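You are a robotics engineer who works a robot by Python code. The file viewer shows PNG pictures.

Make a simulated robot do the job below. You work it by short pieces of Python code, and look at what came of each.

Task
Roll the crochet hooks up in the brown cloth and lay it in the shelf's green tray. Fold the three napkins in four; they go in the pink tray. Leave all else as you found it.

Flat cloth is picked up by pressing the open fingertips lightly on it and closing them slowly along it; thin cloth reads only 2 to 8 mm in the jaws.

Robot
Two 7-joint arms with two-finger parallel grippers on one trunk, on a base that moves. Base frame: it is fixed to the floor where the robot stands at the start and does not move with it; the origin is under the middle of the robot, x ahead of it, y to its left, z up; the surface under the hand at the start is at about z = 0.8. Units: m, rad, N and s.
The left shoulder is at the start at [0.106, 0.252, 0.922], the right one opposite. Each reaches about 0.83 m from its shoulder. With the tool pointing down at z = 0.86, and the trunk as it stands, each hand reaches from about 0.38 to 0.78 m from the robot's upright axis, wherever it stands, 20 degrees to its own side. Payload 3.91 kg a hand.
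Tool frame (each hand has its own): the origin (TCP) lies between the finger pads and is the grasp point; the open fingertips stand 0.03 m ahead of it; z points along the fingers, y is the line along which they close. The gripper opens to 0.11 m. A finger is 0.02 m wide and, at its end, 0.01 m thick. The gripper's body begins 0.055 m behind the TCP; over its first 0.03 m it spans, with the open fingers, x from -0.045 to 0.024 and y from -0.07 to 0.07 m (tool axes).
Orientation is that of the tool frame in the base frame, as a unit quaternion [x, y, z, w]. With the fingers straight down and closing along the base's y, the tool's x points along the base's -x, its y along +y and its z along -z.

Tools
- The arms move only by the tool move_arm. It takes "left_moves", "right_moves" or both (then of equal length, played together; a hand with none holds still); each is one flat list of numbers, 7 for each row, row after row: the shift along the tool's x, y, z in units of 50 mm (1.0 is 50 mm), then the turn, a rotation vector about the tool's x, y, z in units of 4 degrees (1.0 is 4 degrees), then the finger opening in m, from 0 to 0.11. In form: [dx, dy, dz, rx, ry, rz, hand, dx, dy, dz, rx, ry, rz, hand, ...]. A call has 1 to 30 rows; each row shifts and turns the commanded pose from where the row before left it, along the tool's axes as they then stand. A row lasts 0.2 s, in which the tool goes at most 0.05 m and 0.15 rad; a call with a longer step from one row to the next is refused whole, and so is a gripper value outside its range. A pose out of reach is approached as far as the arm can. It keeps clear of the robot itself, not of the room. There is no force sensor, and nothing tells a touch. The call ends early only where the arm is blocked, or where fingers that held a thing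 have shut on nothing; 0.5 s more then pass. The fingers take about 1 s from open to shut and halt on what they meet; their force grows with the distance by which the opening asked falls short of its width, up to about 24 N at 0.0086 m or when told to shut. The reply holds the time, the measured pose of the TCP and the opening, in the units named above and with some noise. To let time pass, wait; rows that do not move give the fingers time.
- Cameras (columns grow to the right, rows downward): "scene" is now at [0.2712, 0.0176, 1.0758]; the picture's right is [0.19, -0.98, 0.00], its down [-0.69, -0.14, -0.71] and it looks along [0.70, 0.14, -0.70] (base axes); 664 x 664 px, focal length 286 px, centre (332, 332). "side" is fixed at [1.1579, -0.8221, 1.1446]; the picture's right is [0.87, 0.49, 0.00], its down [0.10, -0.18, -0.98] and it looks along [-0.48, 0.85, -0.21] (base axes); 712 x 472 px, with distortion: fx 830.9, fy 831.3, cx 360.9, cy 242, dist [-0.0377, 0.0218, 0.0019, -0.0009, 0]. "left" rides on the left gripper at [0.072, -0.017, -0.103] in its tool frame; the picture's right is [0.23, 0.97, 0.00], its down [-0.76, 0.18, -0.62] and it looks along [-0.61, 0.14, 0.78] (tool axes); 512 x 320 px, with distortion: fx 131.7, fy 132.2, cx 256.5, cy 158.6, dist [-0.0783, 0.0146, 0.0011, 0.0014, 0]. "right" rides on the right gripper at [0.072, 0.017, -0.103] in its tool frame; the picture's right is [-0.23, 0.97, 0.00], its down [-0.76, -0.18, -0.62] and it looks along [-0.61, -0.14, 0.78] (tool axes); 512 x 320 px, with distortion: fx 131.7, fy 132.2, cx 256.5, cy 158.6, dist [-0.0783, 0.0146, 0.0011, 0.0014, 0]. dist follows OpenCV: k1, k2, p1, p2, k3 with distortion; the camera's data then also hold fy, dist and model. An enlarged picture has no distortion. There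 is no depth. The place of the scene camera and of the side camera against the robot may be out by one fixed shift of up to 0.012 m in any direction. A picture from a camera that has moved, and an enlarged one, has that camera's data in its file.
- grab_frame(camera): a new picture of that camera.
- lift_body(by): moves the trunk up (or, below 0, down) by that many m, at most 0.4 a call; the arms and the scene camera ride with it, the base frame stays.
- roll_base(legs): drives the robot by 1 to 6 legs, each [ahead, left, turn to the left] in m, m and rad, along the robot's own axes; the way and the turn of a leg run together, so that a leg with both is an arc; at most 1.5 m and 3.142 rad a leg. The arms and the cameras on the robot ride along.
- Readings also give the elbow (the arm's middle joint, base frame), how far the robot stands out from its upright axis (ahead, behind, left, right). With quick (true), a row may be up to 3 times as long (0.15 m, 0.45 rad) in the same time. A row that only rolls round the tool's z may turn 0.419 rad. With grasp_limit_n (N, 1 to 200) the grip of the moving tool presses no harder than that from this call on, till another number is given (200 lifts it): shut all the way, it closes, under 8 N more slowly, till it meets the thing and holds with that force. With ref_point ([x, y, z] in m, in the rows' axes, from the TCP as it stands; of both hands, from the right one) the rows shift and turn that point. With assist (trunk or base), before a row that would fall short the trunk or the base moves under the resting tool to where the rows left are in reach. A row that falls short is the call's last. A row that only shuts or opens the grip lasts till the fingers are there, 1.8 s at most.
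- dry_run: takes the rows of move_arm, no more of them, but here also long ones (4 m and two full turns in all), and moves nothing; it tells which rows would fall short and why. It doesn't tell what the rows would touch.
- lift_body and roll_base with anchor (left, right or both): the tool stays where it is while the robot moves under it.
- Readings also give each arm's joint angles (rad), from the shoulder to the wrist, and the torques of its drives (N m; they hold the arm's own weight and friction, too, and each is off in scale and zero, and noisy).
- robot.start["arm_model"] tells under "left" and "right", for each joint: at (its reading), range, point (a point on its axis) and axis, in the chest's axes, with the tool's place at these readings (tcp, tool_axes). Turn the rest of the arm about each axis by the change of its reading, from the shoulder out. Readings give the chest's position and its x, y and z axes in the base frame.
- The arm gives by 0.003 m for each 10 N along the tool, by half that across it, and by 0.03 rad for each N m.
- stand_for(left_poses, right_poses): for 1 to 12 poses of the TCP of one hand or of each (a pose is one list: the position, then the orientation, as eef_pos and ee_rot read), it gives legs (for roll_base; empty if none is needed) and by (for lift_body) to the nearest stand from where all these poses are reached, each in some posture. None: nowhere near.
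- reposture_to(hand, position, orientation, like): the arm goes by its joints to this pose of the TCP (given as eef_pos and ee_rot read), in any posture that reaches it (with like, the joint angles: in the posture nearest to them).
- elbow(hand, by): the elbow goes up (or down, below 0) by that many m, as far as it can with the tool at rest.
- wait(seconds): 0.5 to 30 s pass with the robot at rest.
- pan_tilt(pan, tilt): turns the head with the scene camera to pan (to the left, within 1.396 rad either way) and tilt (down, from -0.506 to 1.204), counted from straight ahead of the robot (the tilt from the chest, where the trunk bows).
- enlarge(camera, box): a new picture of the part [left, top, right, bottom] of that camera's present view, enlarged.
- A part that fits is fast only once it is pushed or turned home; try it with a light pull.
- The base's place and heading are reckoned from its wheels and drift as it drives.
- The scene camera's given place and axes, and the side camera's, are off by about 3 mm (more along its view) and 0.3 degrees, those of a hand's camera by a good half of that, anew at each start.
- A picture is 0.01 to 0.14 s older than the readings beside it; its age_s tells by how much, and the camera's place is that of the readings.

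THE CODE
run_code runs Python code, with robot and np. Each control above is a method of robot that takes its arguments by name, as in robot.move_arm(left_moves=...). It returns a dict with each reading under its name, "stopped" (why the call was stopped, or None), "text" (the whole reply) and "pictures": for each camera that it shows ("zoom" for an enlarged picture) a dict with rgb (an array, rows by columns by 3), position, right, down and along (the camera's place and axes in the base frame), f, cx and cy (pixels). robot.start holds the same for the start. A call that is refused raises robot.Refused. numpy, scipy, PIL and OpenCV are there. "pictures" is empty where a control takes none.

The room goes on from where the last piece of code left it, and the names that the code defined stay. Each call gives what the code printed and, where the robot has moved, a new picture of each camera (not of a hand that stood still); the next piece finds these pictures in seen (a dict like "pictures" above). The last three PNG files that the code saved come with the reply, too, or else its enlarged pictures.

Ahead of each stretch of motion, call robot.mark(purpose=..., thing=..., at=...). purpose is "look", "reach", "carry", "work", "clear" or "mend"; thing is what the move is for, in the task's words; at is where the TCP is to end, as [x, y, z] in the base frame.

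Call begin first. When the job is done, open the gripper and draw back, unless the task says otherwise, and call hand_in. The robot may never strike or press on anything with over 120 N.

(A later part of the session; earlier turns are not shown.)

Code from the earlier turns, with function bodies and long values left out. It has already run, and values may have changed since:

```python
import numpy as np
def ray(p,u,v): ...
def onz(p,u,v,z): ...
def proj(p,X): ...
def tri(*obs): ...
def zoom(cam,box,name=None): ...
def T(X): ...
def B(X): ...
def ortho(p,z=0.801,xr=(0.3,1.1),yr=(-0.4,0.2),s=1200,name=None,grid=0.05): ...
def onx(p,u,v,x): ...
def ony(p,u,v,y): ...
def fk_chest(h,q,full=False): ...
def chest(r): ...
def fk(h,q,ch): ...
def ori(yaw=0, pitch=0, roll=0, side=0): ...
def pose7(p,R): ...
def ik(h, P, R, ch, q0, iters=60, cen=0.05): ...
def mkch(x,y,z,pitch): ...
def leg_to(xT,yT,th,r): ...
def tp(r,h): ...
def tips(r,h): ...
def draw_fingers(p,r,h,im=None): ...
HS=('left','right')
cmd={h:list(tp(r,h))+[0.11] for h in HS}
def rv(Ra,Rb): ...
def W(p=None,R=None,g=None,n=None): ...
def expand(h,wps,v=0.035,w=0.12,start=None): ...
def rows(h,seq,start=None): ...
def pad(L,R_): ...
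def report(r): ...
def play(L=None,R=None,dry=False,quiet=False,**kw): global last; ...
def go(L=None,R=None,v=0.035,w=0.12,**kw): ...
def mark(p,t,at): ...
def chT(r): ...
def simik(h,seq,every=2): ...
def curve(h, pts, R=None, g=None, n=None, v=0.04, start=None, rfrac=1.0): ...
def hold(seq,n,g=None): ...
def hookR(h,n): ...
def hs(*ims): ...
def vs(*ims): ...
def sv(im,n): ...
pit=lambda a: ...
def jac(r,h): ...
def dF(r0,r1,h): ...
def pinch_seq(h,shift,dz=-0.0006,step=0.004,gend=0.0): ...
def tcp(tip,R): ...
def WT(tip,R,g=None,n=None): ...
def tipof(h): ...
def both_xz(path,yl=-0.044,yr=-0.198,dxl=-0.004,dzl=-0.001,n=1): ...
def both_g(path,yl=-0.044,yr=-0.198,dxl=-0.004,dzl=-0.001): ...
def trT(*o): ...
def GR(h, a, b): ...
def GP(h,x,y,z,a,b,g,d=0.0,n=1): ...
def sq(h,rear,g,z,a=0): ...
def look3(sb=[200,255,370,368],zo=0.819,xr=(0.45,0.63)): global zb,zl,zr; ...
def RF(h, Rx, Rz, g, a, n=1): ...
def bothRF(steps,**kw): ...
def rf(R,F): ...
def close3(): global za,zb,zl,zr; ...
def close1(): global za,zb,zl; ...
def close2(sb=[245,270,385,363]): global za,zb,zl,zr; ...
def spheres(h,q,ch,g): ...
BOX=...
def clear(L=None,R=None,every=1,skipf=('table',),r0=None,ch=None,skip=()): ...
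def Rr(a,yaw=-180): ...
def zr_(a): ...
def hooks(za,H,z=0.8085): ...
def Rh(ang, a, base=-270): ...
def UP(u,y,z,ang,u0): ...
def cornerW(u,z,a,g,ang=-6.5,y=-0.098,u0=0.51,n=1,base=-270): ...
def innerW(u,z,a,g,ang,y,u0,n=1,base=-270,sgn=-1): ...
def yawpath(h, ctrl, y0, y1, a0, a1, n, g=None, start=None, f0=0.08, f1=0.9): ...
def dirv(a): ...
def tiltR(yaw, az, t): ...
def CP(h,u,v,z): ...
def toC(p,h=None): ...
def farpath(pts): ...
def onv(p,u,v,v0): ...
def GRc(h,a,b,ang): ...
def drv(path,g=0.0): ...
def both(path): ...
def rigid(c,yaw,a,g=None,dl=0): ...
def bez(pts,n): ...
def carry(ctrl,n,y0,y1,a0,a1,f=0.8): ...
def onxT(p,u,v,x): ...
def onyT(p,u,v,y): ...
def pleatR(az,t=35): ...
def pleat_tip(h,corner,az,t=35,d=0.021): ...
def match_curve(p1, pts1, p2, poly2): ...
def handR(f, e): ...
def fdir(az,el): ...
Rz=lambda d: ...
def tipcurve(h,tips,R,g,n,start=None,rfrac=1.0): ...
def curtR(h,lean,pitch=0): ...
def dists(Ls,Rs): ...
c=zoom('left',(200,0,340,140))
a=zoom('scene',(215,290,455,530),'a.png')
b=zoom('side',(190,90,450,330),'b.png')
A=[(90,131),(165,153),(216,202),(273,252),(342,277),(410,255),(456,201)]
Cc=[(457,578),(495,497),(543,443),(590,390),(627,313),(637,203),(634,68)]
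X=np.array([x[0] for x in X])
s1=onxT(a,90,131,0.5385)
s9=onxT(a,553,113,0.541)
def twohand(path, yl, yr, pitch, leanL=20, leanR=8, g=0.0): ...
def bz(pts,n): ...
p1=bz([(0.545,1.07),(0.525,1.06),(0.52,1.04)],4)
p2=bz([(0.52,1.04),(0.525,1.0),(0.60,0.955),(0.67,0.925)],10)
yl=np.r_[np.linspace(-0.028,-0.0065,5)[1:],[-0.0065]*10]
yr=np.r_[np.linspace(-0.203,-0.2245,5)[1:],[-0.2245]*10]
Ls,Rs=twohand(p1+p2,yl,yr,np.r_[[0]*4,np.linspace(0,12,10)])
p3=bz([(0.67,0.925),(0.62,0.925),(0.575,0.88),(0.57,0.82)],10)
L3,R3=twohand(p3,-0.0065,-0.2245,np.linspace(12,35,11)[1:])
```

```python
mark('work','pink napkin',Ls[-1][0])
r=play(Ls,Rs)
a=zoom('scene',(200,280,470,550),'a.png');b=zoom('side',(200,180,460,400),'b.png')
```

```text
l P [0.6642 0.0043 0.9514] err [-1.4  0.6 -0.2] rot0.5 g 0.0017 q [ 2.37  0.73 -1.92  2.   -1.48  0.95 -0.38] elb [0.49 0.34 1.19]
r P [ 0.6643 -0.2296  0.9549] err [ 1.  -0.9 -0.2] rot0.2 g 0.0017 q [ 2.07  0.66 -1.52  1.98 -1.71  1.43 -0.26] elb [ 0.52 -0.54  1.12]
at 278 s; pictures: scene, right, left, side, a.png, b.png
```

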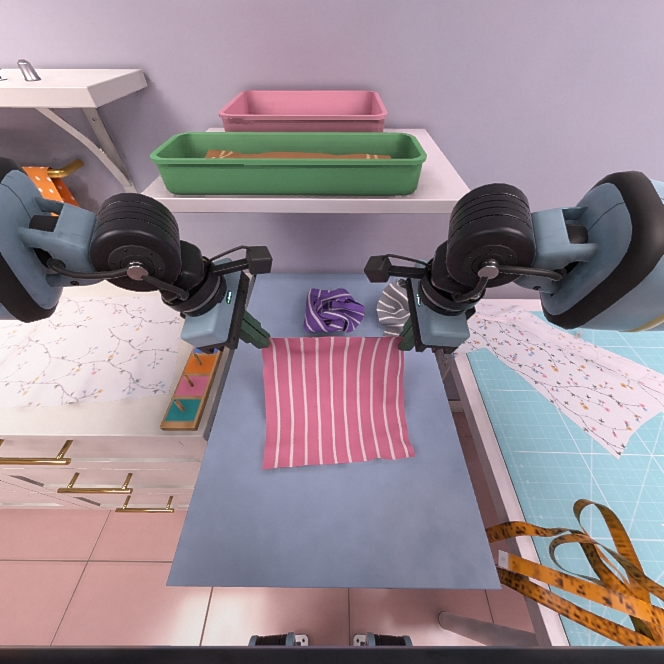

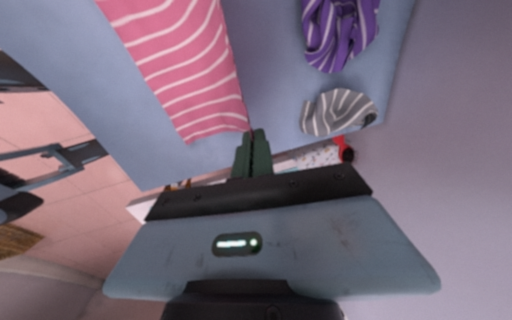

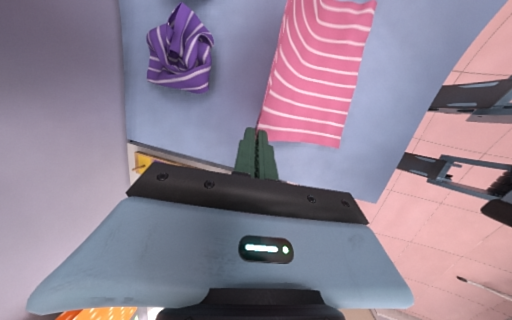

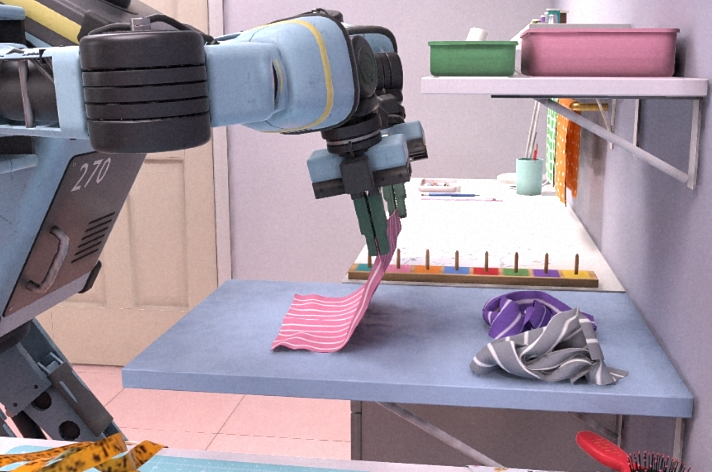

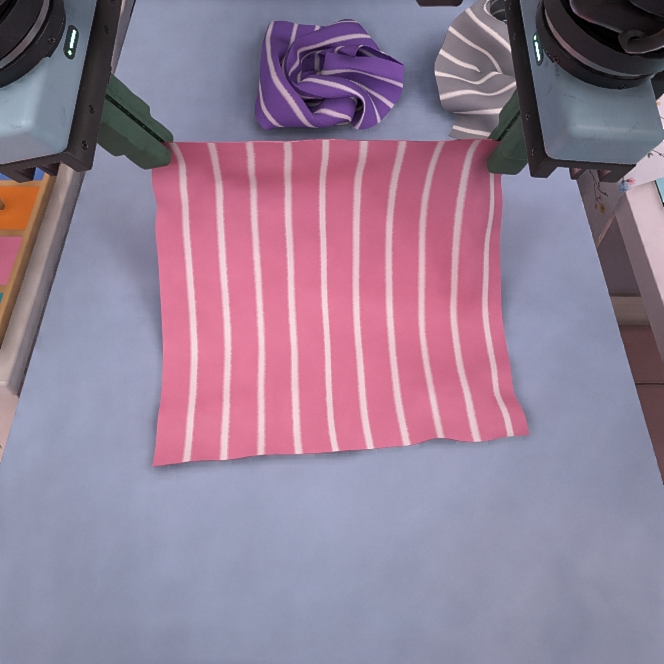

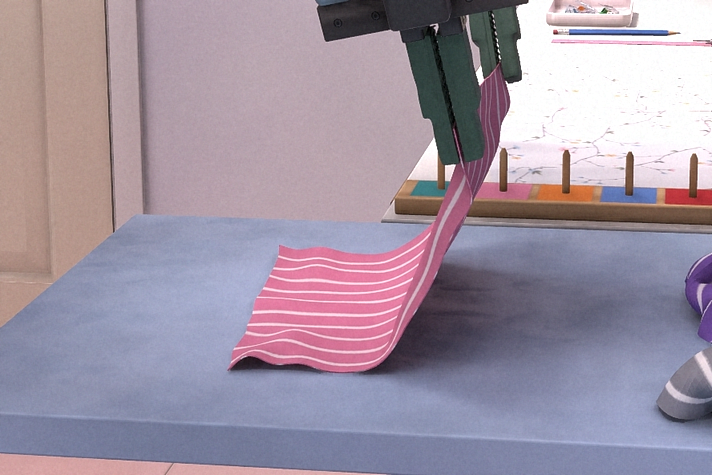

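```python
bl=trT((a,153,465),(b,279,246));br=trT((a,528,434),(b,228,370));print(bl,br)
print(T(onz(a,153,465,0.803)),T(onz(a,528,434,0.803)))
for p in [(186,461),(224,459),(261,455),(298,453),(335,451),(371,448),(407,445),(441,438),(478,441),(511,436)]: print(np.round(T(onz(a,*p,0.803)),4))
```

```text
(array([ 0.5091, -0.0038,  0.8073]), [0.0003, 0.0003]) (array([ 0.5313, -0.2448,  0.8013]), [0.0001, 0.0001])
[ 0.5106 -0.0027  0.803 ] [ 0.5308 -0.2443  0.803 ]
[ 0.5131 -0.0233  0.803 ]
[ 0.5145 -0.0474  0.803 ]
[ 0.517  -0.0709  0.803 ]
[ 0.5183 -0.0945  0.803 ]
[ 0.5197 -0.1183  0.803 ]
[ 0.5216 -0.1415  0.803 ]
[ 0.5236 -0.1648  0.803 ]
[ 0.528  -0.1872  0.803 ]
[ 0.5263 -0.211   0.803 ]
[ 0.5295 -0.233   0.803 ]
at 278 s; pictures: none, as the robot has not moved
```

```python
def foldback(endL,endR,yaw,pitch=35,n=12,leanL=20,leanR=8):
    out=[]
    for h,end,lean in (('left',endL,leanL),('right',endR,leanR)):
        t=tipof(h);end=np.array(end,float);d=end-t
        c1=t+[0.4*d[0],0.4*d[1],-0.03];c2=np.array([end[0]+0.012,end[1],0.882])
        out.append(tipcurve(h,[c1,c2,end],Rz(yaw)@curtR(h,lean,pitch),0.0,n))
    return out
L3,R3=foldback((0.535+0.0015,-0.017,0.820),(0.560,-0.2335,0.821),5,leanL=22,leanR=10)
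dists(L3,R3);clear(L3,R3);play(L3,R3,dry=True)
```

```text
[0.218 0.218 0.218 0.218 0.218 0.218 0.218 0.218 0.218 0.218 0.218 0.218]
left row 7 unreach 0.006
left row 8 unreach 0.019
left row 9 unreach 0.025
right row 9 unreach 0.006
left row 10 unreach 0.026
right row 10 unreach 0.009
left row 11 unreach 0.024
right row 11 unreach 0.009
{('left', 'table'): (np.float64(0.036), 11, 'body'), ('right', 'shelf'): (np.float64(0.039), 0, 'body')} jointmargin {'left': np.float64(0.0), 'right': np.float64(0.0)}
12 rows: left hand would fall short: row 8, 9, 10, 11, 12 (row 8: joint 4 at its end (1 is at the shoulder); short by 0.01 m and 0.017 rad; the last pose is in reach with the trunk moved by 0.05 m; with assist the robot looks for a place from which the rows are in reach)
right hand would fall short: row 10, 11 (row 10: joint 4 at its end (1 is at the shoulder); short by 0.011 m and 0.035 rad; the last pose is in reach with the trunk moved by 0.05 m; with assist the robot looks for a place from which the rows are in reach)
at 278 s; pictures: scene, side
```

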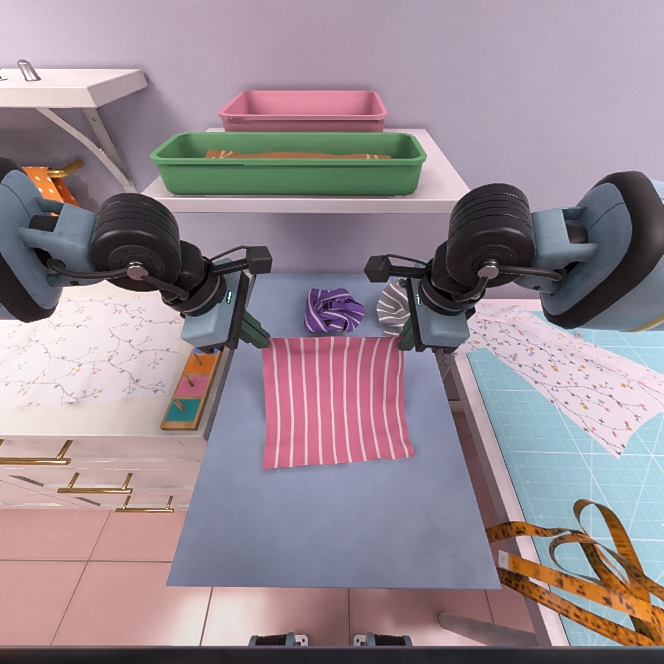

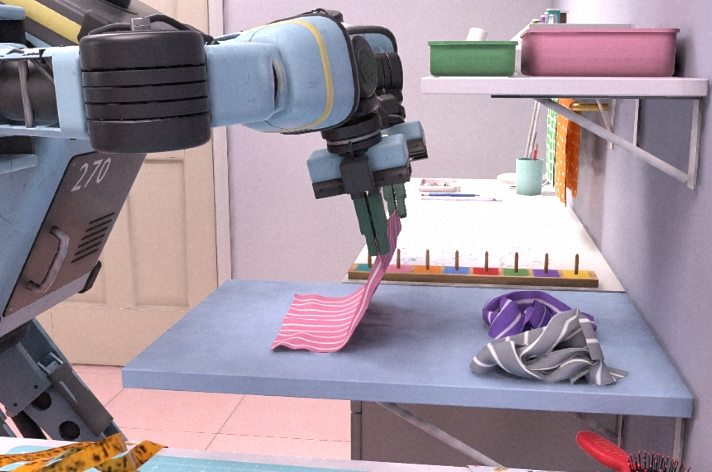

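```python
Ls,Rs=twohand(bz([(0.67,0.925),(0.73,0.917)],5),-0.0065,-0.2245,np.linspace(12,26,6)[1:])
clear(Ls,Rs)
r=play(Ls,Rs)
a=zoom('scene',(200,260,470,530),'a.png');b=zoom('side',(240,180,500,400),'b.png')
```

```text
{('left', 'shelf'): (np.float64(0.016), 3, 'wrist'), ('left', 'green'): (np.float64(0.024), 3, 'wrist'), ('right', 'shelf'): (np.float64(0.022), 4, 'wrist'), ('right', 'green'): (np.float64(0.038), 3, 'wrist')} jointmargin {'left': np.float64(0.52), 'right': np.float64(0.53)}
l P [0.7165 0.0036 0.9418] err [-2.7 -0.2  0.5] rot0.5 g 0.0017 q [ 2.33  0.7  -1.95  1.95 -1.8   0.83 -0.3 ] elb [0.5  0.33 1.18]
r P [ 0.7169 -0.2292  0.9446] err [ 0.4 -0.5 -0.1] rot0.2 g 0.0017 q [ 2.04  0.66 -1.56  1.94 -1.99  1.32 -0.27] elb [ 0.52 -0.54  1.11]
at 280 s; pictures: scene, right, left, side, a.png, b.png
```

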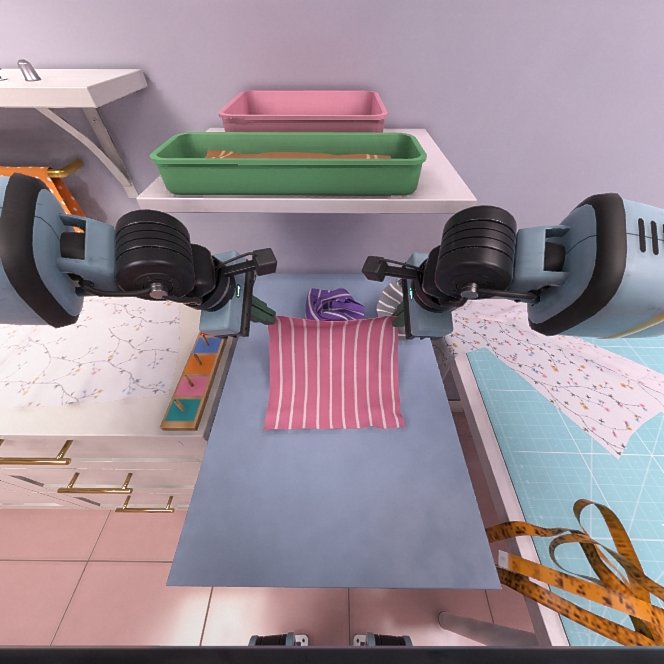

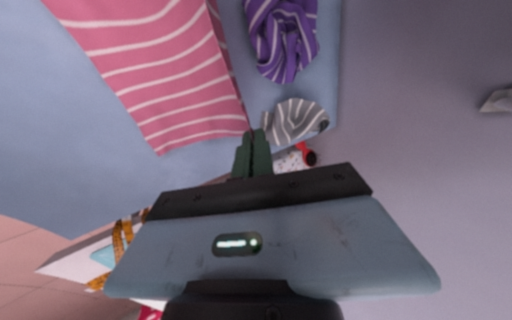

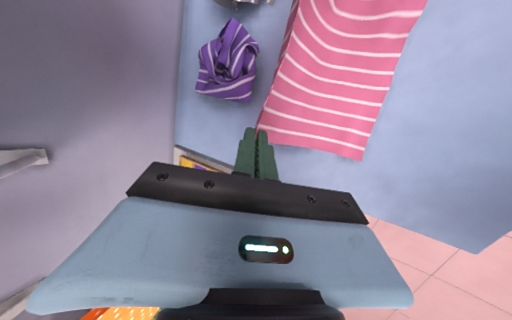

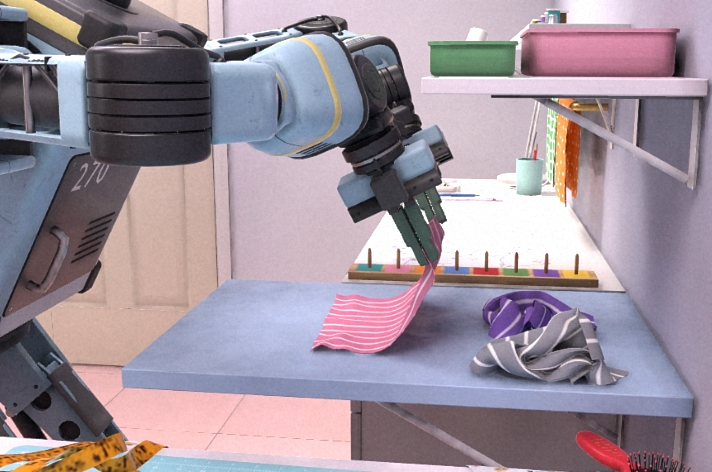

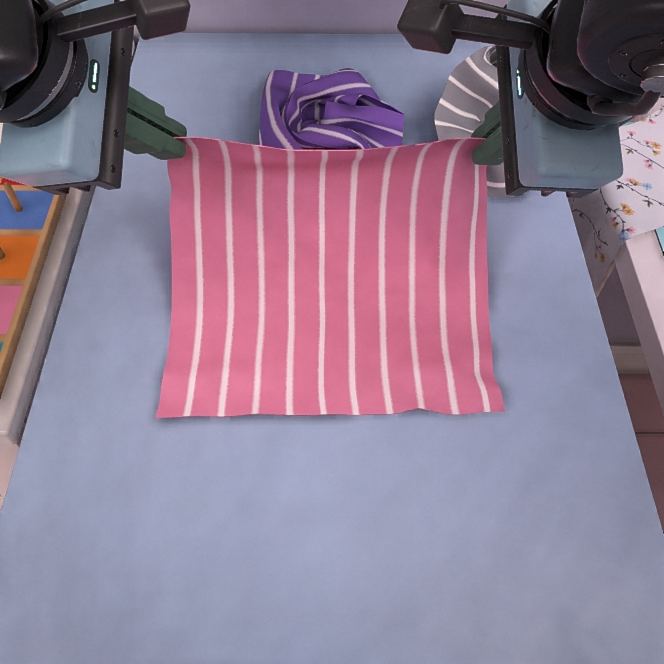

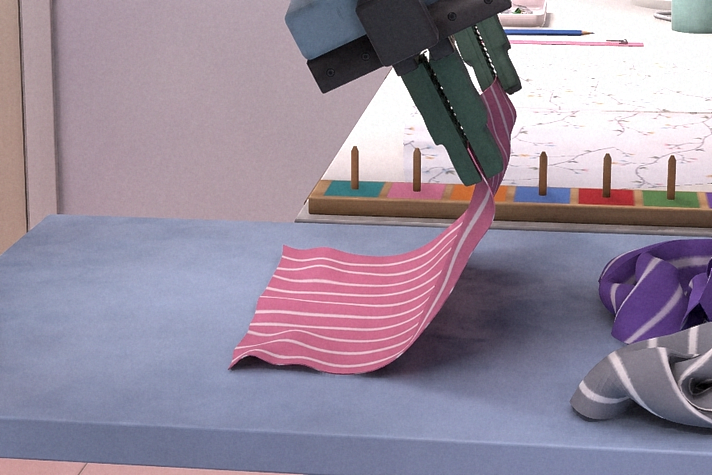

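```python
bl=trT((a,156,417),(b,283,245));br=trT((a,504,411),(b,229,369));print(bl,br)
bl=bl[0];br=br[0]
yaw=np.degrees(np.arctan2(br[0]-bl[0],bl[1]-br[1]));print(yaw)
cy=(bl[1]-0.011+br[1]+0.0075)/2
L3,R3=foldback((bl[0]+0.006+0.019+0.002,cy+0.1092,0.820),(br[0]+0.0055+0.023,cy-0.1092,0.821),yaw,leanL=20,leanR=8)
dists(L3,R3);clear(L3,R3);play(L3,R3,dry=True);print(L3[-1][0],R3[-1][0])
```

```text
(array([0.5717, 0.0046, 0.8079]), [0.0, 0.0]) (array([ 0.5802, -0.2369,  0.8012]), [0.0002, 0.0002])
2.006974786517217
[0.218 0.218 0.218 0.218 0.218 0.218 0.218 0.218 0.219 0.219 0.219 0.219]
{('left', 'shelf'): (np.float64(0.028), 0, 'wrist'), ('left', 'green'): (np.float64(0.037), 0, 'wrist'), ('right', 'shelf'): (np.float64(0.032), 0, 'wrist')} jointmargin {'left': np.float64(0.1), 'right': np.float64(0.12)}
12 rows: every row is in reach
[0.5822 0.001  0.8431] [ 0.5918 -0.2319  0.8453]
at 280 s; pictures: scene, side
```

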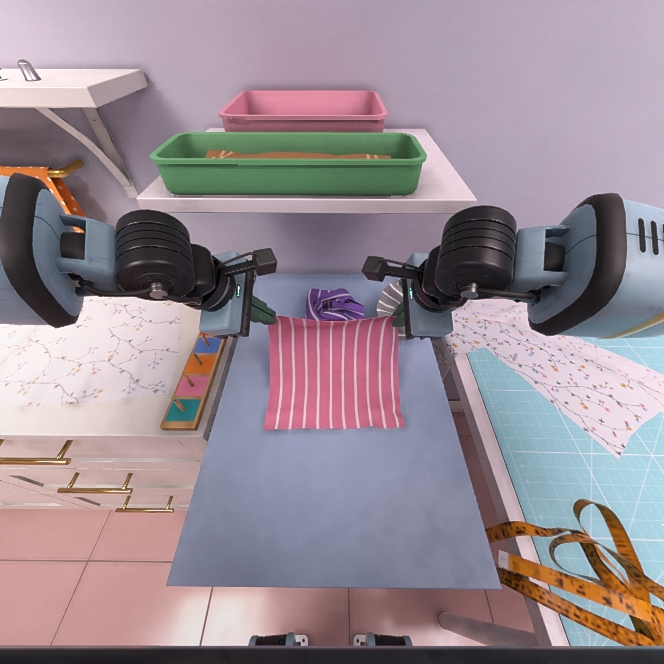

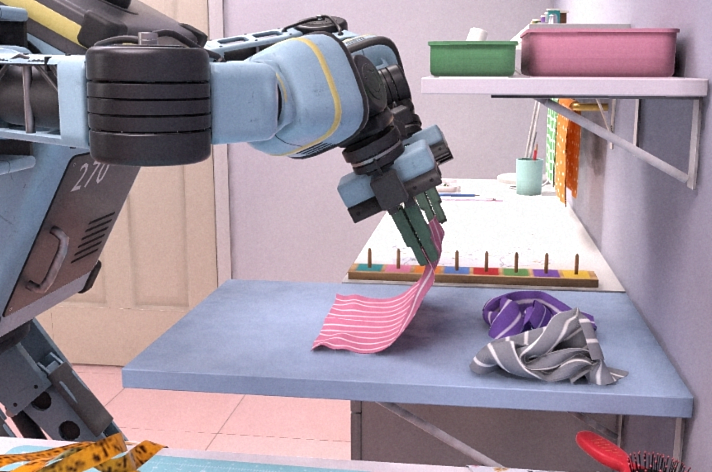

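```python
mark('work','pink napkin',L3[-1][0])
r=play(L3,R3)
a=zoom('scene',(220,290,450,520),'a.png');b=zoom('side',(260,220,460,400),'b.png')
```

```text
l P [0.5797 0.0016 0.8433] err [-2.5  0.6  0.2] rot0.5 g 0.0017 q [ 2.02  0.78 -2.05  2.42 -2.71  1.09  0.35] elb [0.49 0.35 1.09]
r P [ 0.5924 -0.2329  0.8453] err [ 0.6 -1.  -0. ] rot0.3 g 0.0017 q [ 1.81  0.75 -1.78  2.39 -2.61  1.38  0.13] elb [ 0.49 -0.57  1.05]
at 282 s; pictures: scene, right, left, side, a.png, b.png
```

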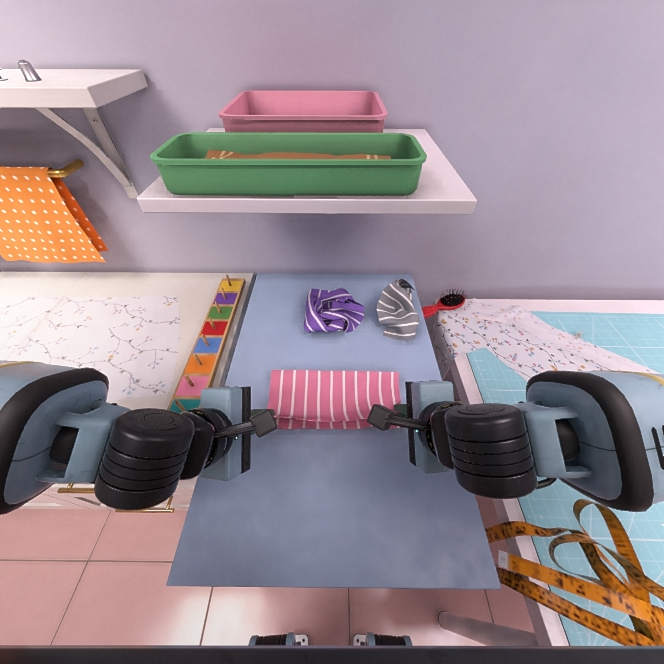

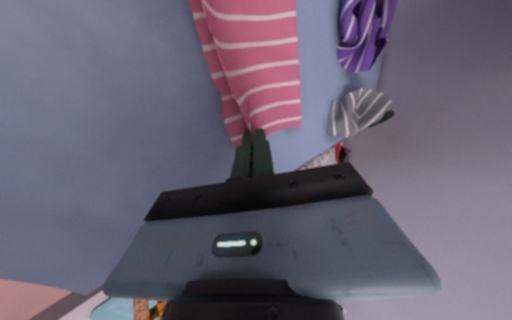

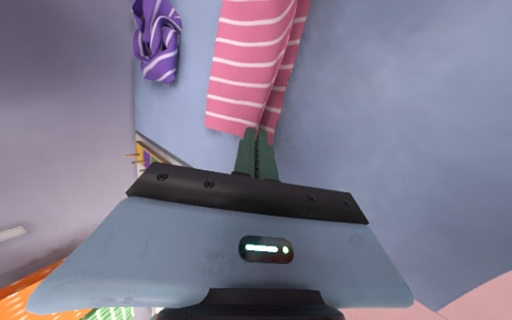

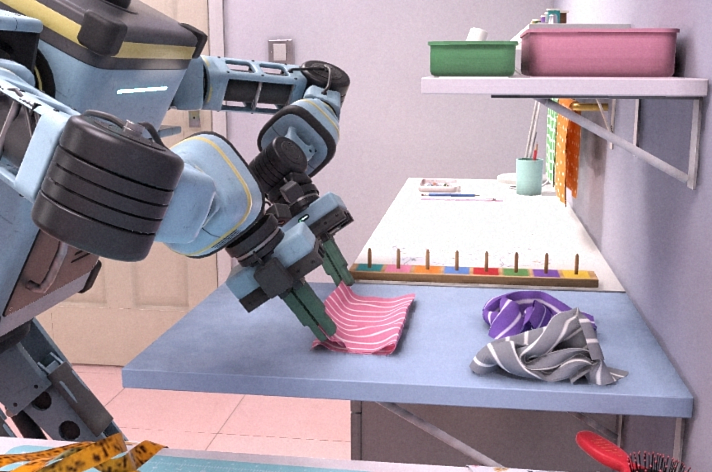

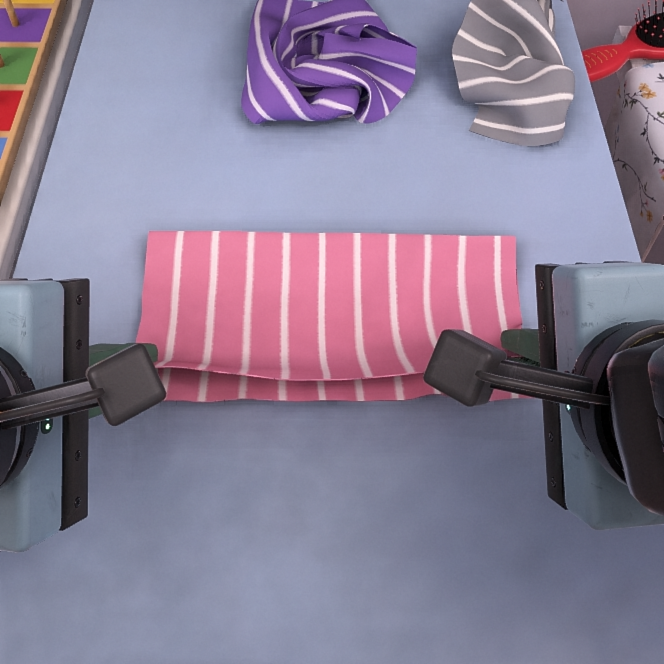

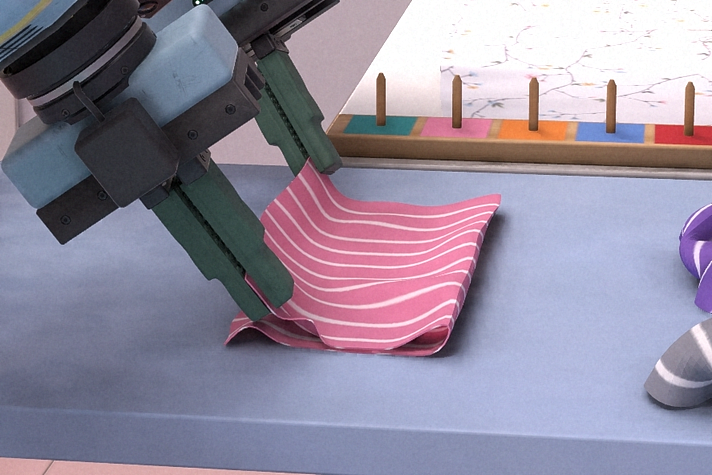

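```python
print(trT((a,148,231),(b,501,195)),trT((a,516,236),(b,452,325)))
print('near', T(onz(a,322,400,0.803)), 'hem mid',match_curve(a,[(205,369),(244,376),(285,379),(326,379),(367,376),(409,372)],b,[(309,160),(290,183),(270,207),(260,220),(262,235),(264,245),(255,262),(245,275)]))
# right side edge profile on plane y=-0.234
pr_=[(245,275),(262,297),(275,312),(297,320),(312,325),(322,340),(345,348),(385,349),(405,343),(425,327),(443,324),(452,332),(445,345),(430,355),(380,354),(320,353),(280,345),(255,331),(240,331),(226,346)]
X=np.array([onyT(b,*p,-0.235) for p in pr_]);print(np.round(X[:,[0,2]],4).tolist());print(np.cumsum(np.linalg.norm(np.diff(X,axis=0),axis=1)))
```

```text
(array([0.6904, 0.0083, 0.8105]), [0.0003, 0.0003]) (array([ 0.6847, -0.239 ,  0.8164]), [0.0011, 0.0011])
(205, 369) [297. 175.] [ 0.5817 -0.0437  0.8323] [0.0, 0.0]
(244, 376) [285. 189.] [ 0.5788 -0.066   0.8301] [0.0001, 0.0001]
(285, 379) [275. 201.] [ 0.5773 -0.0894  0.8298] [0.0001, 0.0001]
(326, 379) [266. 212.] [ 0.5769 -0.1128  0.8305] [0.0, 0.0]
(367, 376) [260. 222.] [ 0.5782 -0.1361  0.8319] [0.0, 0.0]
(409, 372) [262. 249.] [ 0.5835 -0.1608  0.8257] [0.0, 0.0]
near [ 0.5761 -0.1105  0.803 ] hem mid [[ 0.5817 -0.0437  0.8323]
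 [ 0.5788 -0.066   0.8301]
 [ 0.5773 -0.0894  0.8298]
 [ 0.5769 -0.1128  0.8305]
 [ 0.5782 -0.1361  0.8319]
 [ 0.5835 -0.1608  0.8257]]
[[0.5888, 0.8355], [0.5968, 0.8252], [0.6028, 0.8182], [0.6132, 0.8148], [0.6202, 0.8127], [0.6249, 0.8056], [0.6356, 0.8022], [0.6543, 0.8026], [0.6636, 0.8059], [0.6729, 0.8141], [0.6812, 0.8159], [0.6854, 0.8123], [0.6822, 0.8058], [0.6753, 0.8007], [0.652, 0.8], [0.6239, 0.7992], [0.6051, 0.8022], [0.5933, 0.8085], [0.5862, 0.8082], [0.5794, 0.8005]]
[0.013  0.0223 0.0332 0.0405 0.049  0.0603 0.079  0.0889 0.1013 0.1098 0.1153 0.1225 0.1312 0.1544 0.1826 0.2017 0.215  0.2221 0.2323]
at 282 s; pictures: none, as the robot has not moved
```

```python
def release(h,out=0.018,back=0.028,g=0.016):
    P,R,_=cmd[h];s=1 if h=='left' else -1
    P1=P+[0.002,0,0.003]
    seq=[(P+[0.001,0,0.0015],R,g),(P1,R,g),(P1+[0.0005,0,0.0005],R,g)]
    d=-back*R[:,2]*[0.6,0,1]+[0,s*out,0]
    for k in (0.2,0.55,1.0): seq.append((P1+d*k,R,g))
    return seq
L4=release('left');R4=release('right')
RP=pleatR(0,35)
L4+=tipcurve('left',[tcp_tip:=L4[-1][0]+0.03*L4[-1][1][:,2]+[0.01,0.01,0.05],(0.61,-0.11,0.93),(0.615,-0.118,0.865)],RP,0.056,16,start=L4[-1])
R4+=tipcurve('right',[(0.59,-0.27,0.90),(0.585,-0.31,0.93)],curtR('right',20,15),0.03,8,start=R4[-1])
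clear(L4,R4);play(L4,R4,dry=True)
print(max(np.linalg.norm(rv(L4[i][1],L4[i+1][1])) for i in range(len(L4)-1)))
```

```text
{} jointmargin {'left': np.float64(0.01), 'right': np.float64(0.03)}
22 rows: every row is in reach
0.11742374589134885
at 282 s; pictures: scene, side
```

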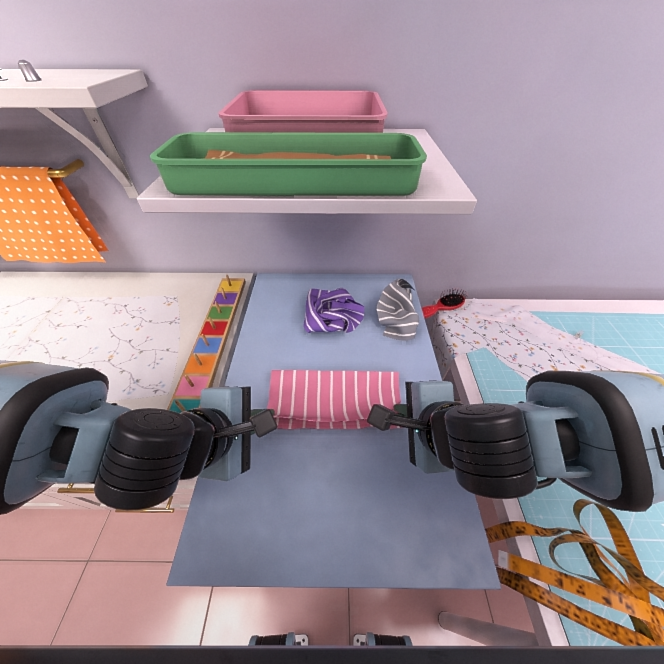

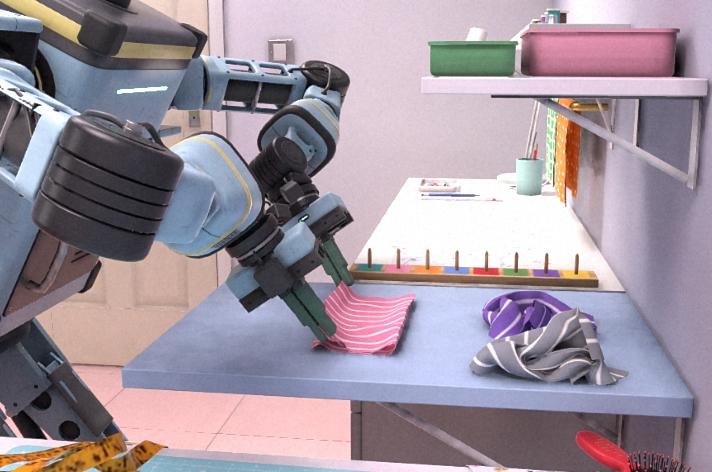

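```python
mark('clear','pink napkin',L4[5][0])
play(L4[:6],R4[:6],quiet=True) if False else None
r=play(L4,R4)
a=zoom('scene',(230,300,440,510),'a.png');b=zoom('side',(280,240,460,380),'b.png');c=zoom('left',(130,40,390,240),'c.png')
```

```text
l P [ 0.5953 -0.1169  0.8898] err [-2.5  1.1  0.2] rot0.1 g 0.0557 q [ 1.88  0.22 -1.66  2.12 -2.38  1.75  1.86] elb [0.56 0.18 1.06]
r P [ 0.5787 -0.3215  0.9573] err [ 1.  -1.3  0.1] rot0.2 g 0.0283 q [ 2.08  1.19 -1.55  2.38 -1.65  1.17 -0.4 ] elb [ 0.39 -0.66  1.12]
at 287 s; pictures: scene, right, left, side, a.png, b.png, c.png
```

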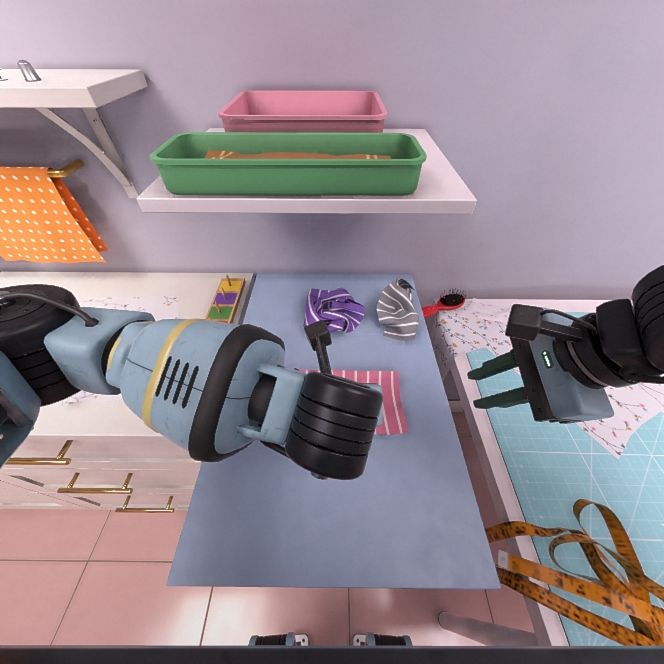

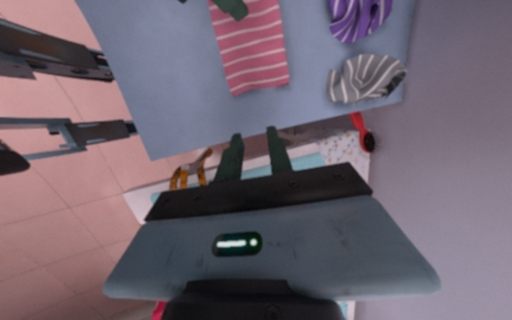

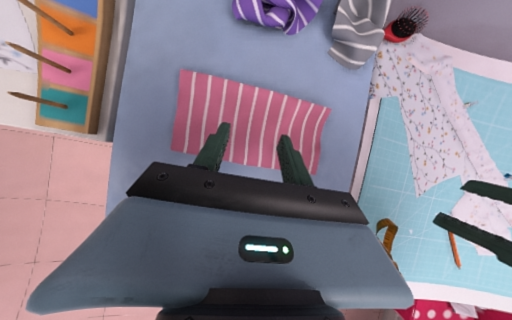

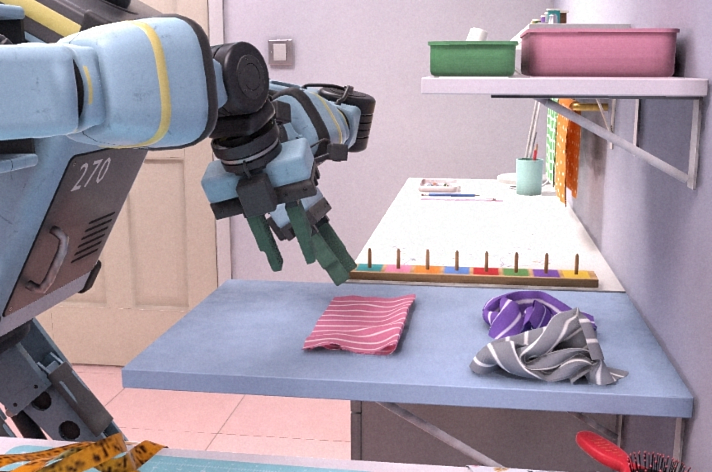

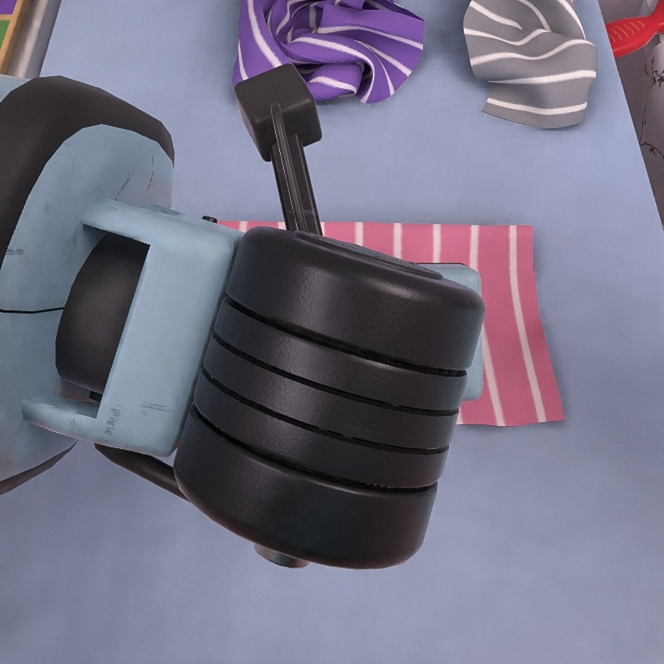

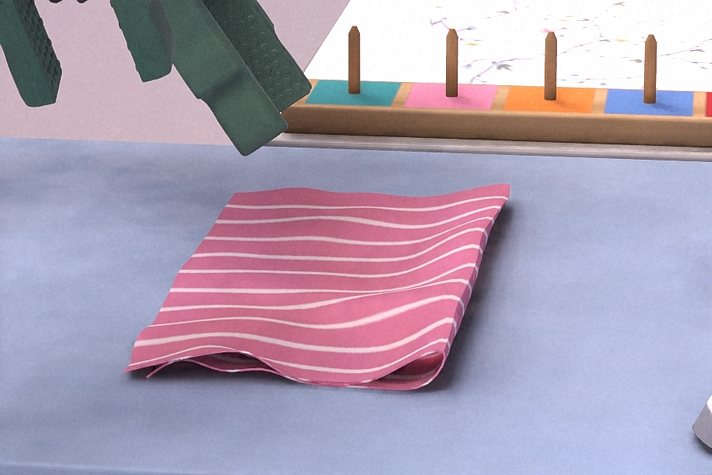

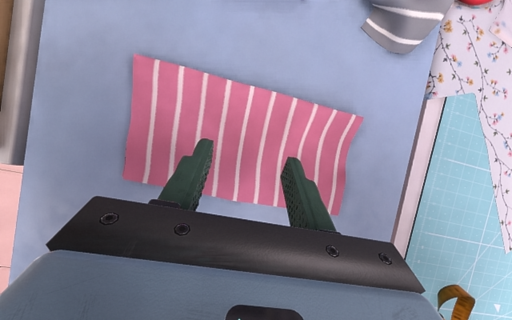

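```python
K=[trT((c,133,54),(b,510,184))[0],trT((c,364,117),(b,444,358))[0],trT((c,339,215),(b,125,372))[0],trT((c,123,179),(b,233,192))[0]];print(np.round(K,4))
K2=np.array([T(onz(c,133,54,0.812)),T(onz(c,364,117,0.816)),T(onz(c,339,215,0.804)),T(onz(c,123,179,0.808))]);print(np.round(K2,4),K2.mean(0))
im=ortho(c,0.808,(0.53,0.73),(-0.27,0.03),3000,'a.png',0.02)
```

```text
[[ 0.6931  0.0059  0.8119]
 [ 0.6881 -0.24    0.8155]
 [ 0.5732 -0.2431  0.8044]
 [ 0.5714  0.0021  0.8037]]
[[ 0.6951  0.0068  0.812 ]
 [ 0.691  -0.2397  0.816 ]
 [ 0.5763 -0.2425  0.804 ]
 [ 0.5748  0.0005  0.808 ]] [ 0.6343 -0.1187  0.81  ]
at 287 s; pictures: a.png
```

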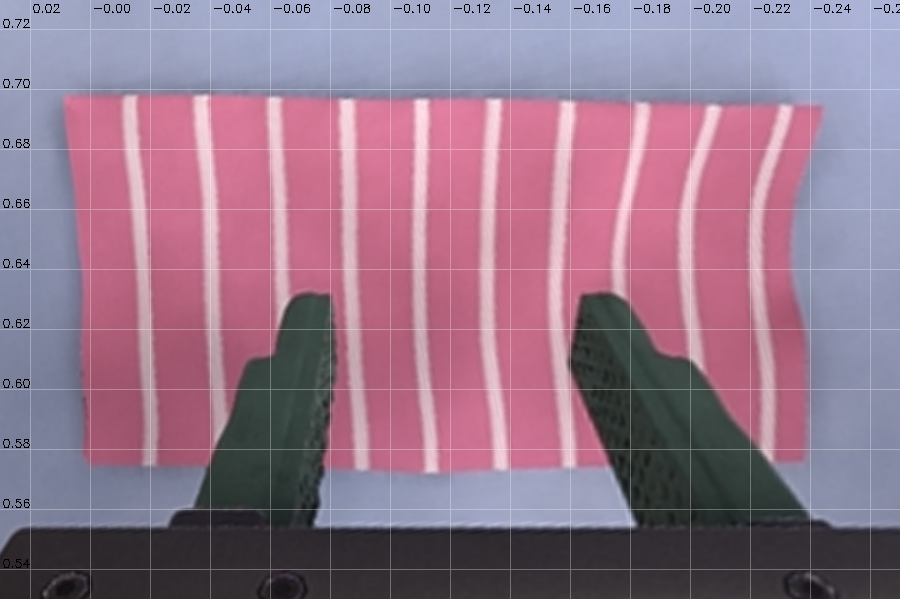

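```python
tp0=pleat_tip('left',np.array([0.643+0.0025,-0.1185-0.001]),0,35,0.0);tp0[2]+=0.0003;print(tp0)
Ls=tipcurve('left',[tp0+[0,0,0.03],tp0+[0,0,0.004]],RP,0.056,4)
Ls+=[(tcp(tp0,RP),RP,0.056)]
clear(Ls,None)
mark('reach','pink napkin',Ls[-1][0])
save=list(cmd['left']);cmd['left']=list(Ls[-1]);ps_=pinch_seq('left',[0,0,0],dz=-0.0004,step=0.005);cmd['left']=save
r=play(Ls+ps_,None)
b=zoom('side',(280,240,460,380),'b.png');c=zoom('left',(130,20,390,220),'c.png');e=zoom('right',(150,0,350,130),'a.png')
```

```text
[ 0.6532 -0.1195  0.8055]
{} jointmargin {'left': np.float64(0.41)}
l P [ 0.6334 -0.1196  0.8316] err [-2.6 -0.1  1.9] rot0.4 g 0.0031 q [ 1.81  0.22 -1.74  1.95 -2.49  1.59  1.8 ] elb [0.56 0.18 1.03]
r P [ 0.5786 -0.3216  0.9573] err [ 0.9 -1.3  0.1] rot0.2 g 0.0283 q [ 2.08  1.19 -1.55  2.38 -1.65  1.17 -0.4 ] elb [ 0.39 -0.66  1.12]
at 293 s; pictures: scene, left, side, b.png, c.png, a.png
```

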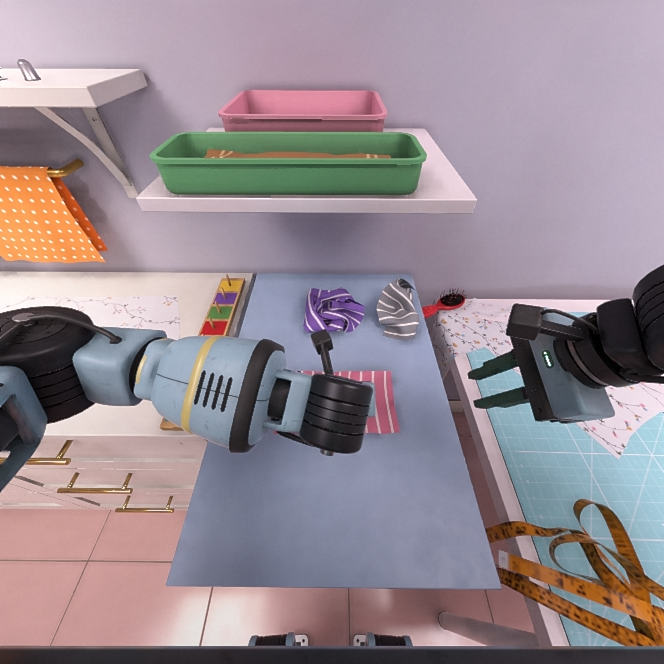

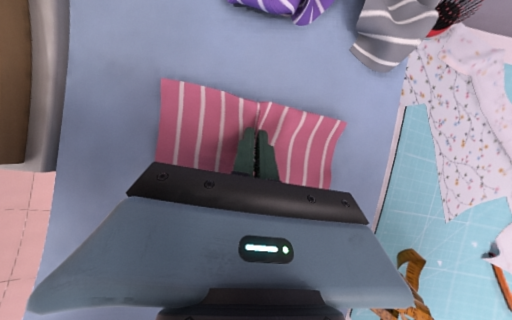

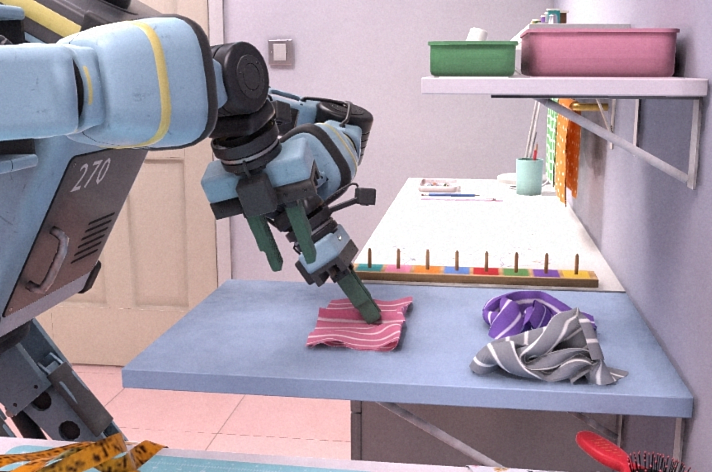

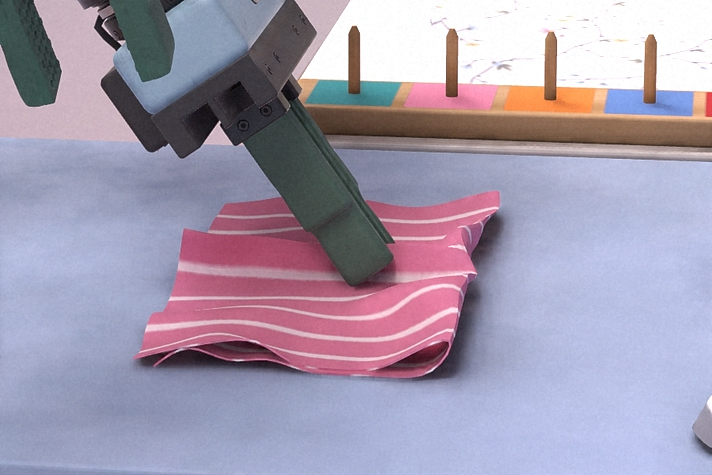

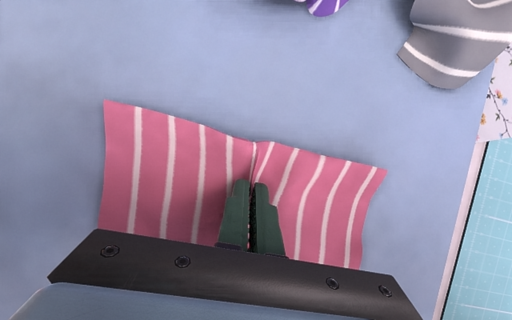

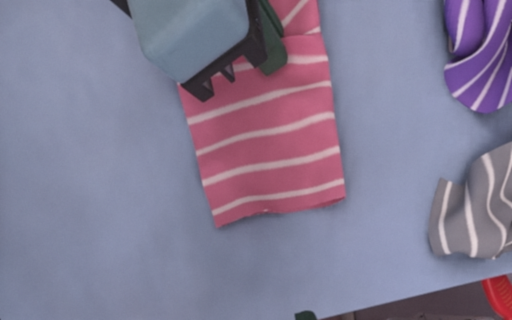

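```python
mark('carry','pink napkin',cmd['left'][0]+[0,0,0.13])
r=robot.lift_body(by=0.13);last=r;print(r['stopped'],r['text'][:600])
for h in HS:
    P,R=tp(r,h);print(h,P-cmd[h][0],np.degrees(np.linalg.norm(rv(R,cmd[h][1]))))
print(chT(r))
b=zoom('side',(260,140,500,380),'b.png');e=zoom('right',(150,0,350,130),'a.png')
```

```text
None time: 295.4
left_eef_pos: [0.6327, 0.1238, 0.9571]
left_ee_rot: [0.938, 0.18, 0.293, -0.053]
left_grip_width: 0.0028
left_joint angles: [1.237, 0.227, -1.496, 1.735, -2.618, 1.545, 1.475]
left_joint torques: [16.35, -1.3, 7.87, 3.45, -0.38, 0.01, -0.1]
left_elbow: [0.368, 0.3461, 1.1149]
right_eef_pos: [0.657, -0.0836, 1.0843]
right_ee_rot: [0.528, 0.822, 0.2, -0.073]
right_grip_width: 0.0283
right_joint angles: [1.283, 1.016, -1.084, 2.14, -1.723, 1.368, -0.559]
right_joint torques: [13.08, 3.11, 10.65, 2.28, -0.14, -0.44, 0.05]
right_elbow: [0.5711, -0.454, 1.1928]
trunk travel left (down, u
left [-0.0024  0.0004  0.1274] 0.5177930497183889
right [ 0.0017 -0.0005  0.1271] 0.5002858907205484
(array([ 0.1537, -0.1134,  1.2616]), array([[ 0.9921, -0.0046,  0.1256],
       [ 0.0045,  0.9999,  0.0005],
       [-0.1256,  0.0001,  0.9921]]))
at 297 s; pictures: scene, right, left, side, b.png, a.png
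```

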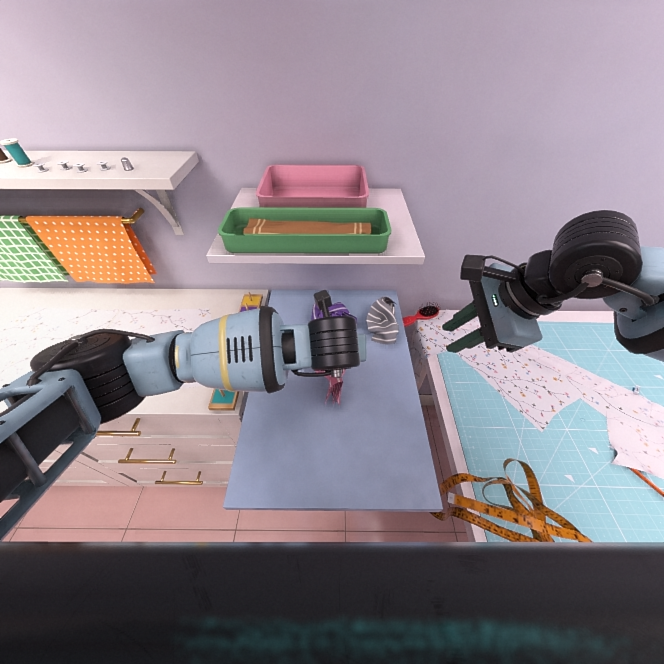

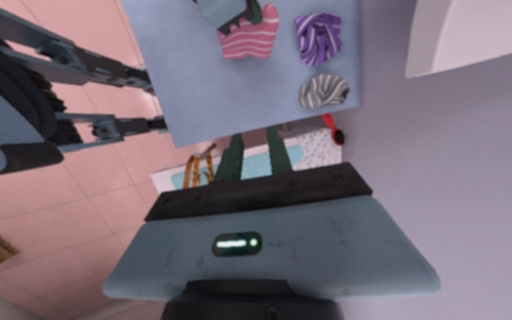

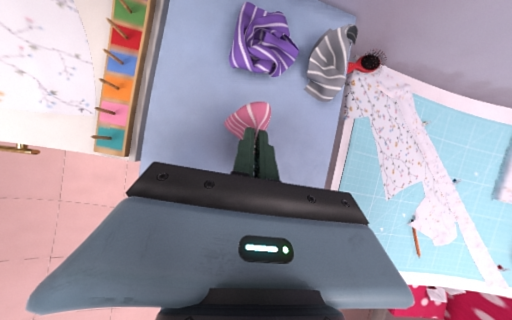

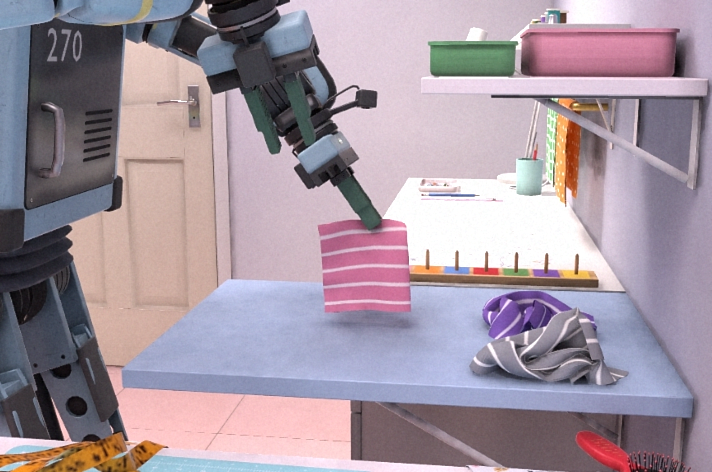

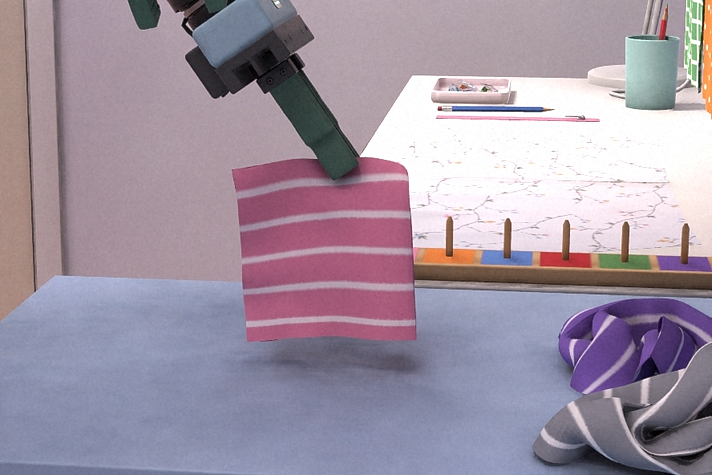

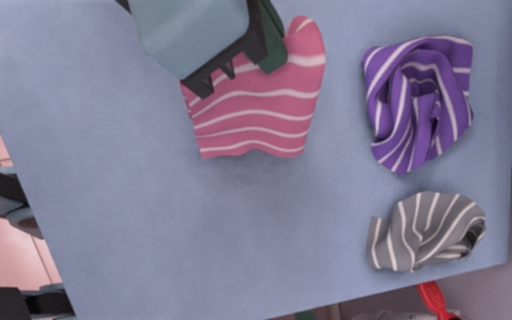

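```python
for h in HS:
    P,R=tp(r,h);cmd[h][0]=cmd[h][0]+[0,0,P[2]-cmd[h][0][2]]
print(r['text'][600:])
print(BOX)
c=zoom('left',(190,70,330,190),'c.png');a=zoom('scene',(200,140,440,280),'a.png');a2=zoom('scene',(290,340,380,430),'b.png')
```

```text
p): [-0.514, 0.001]
robot x, y, heading: [0.1973, -0.0427, 0.39]
stands out: [0.49, 0.28, 0.35, 0.6]
chest position: [0.1848, -0.0485, 1.2616]
chest axes: [[0.92, 0.3712, -0.1256], [-0.3742, 0.9273, 0.0001], [0.1165, 0.0469, 0.9921]]
head pan, tilt: [0.0, 0.85]
{'shelf': ([0.711, -0.277, 1.114], [1.011, 0.117, 1.132]), 'table': ([0.372, -0.323, 0.77], [1.011, 0.095, 0.8]), 'wall': ([1.011, -2, 0], [1.2, 2, 3]), 'pegs': ([0.58, 0.12, 0.8], [1.0, 0.2, 0.852]), 'cab': ([0.55, 0.1, 0], [1.011, 1.5, 0.8]), 'brR': ([0.79, -0.267, 1.09], [1.011, -0.247, 1.114]), 'brL': ([0.79, 0.076, 1.09], [1.011, 0.096, 1.114]), 'stR': ([0.9, -0.267, 1.01], [1.011, -0.247, 1.114]), 'stL': ([0.9, 0.076, 1.01], [1.011, 0.096, 1.114]), 'green': ([0.715, -0.211, 1.132], [0.815, 0.084, 1.173]), 'pink': ([0.823, -0.18, 1.132], [0.99, 0.039, 1.189])}
at 297 s; pictures: c.png, a.png, b.png
```

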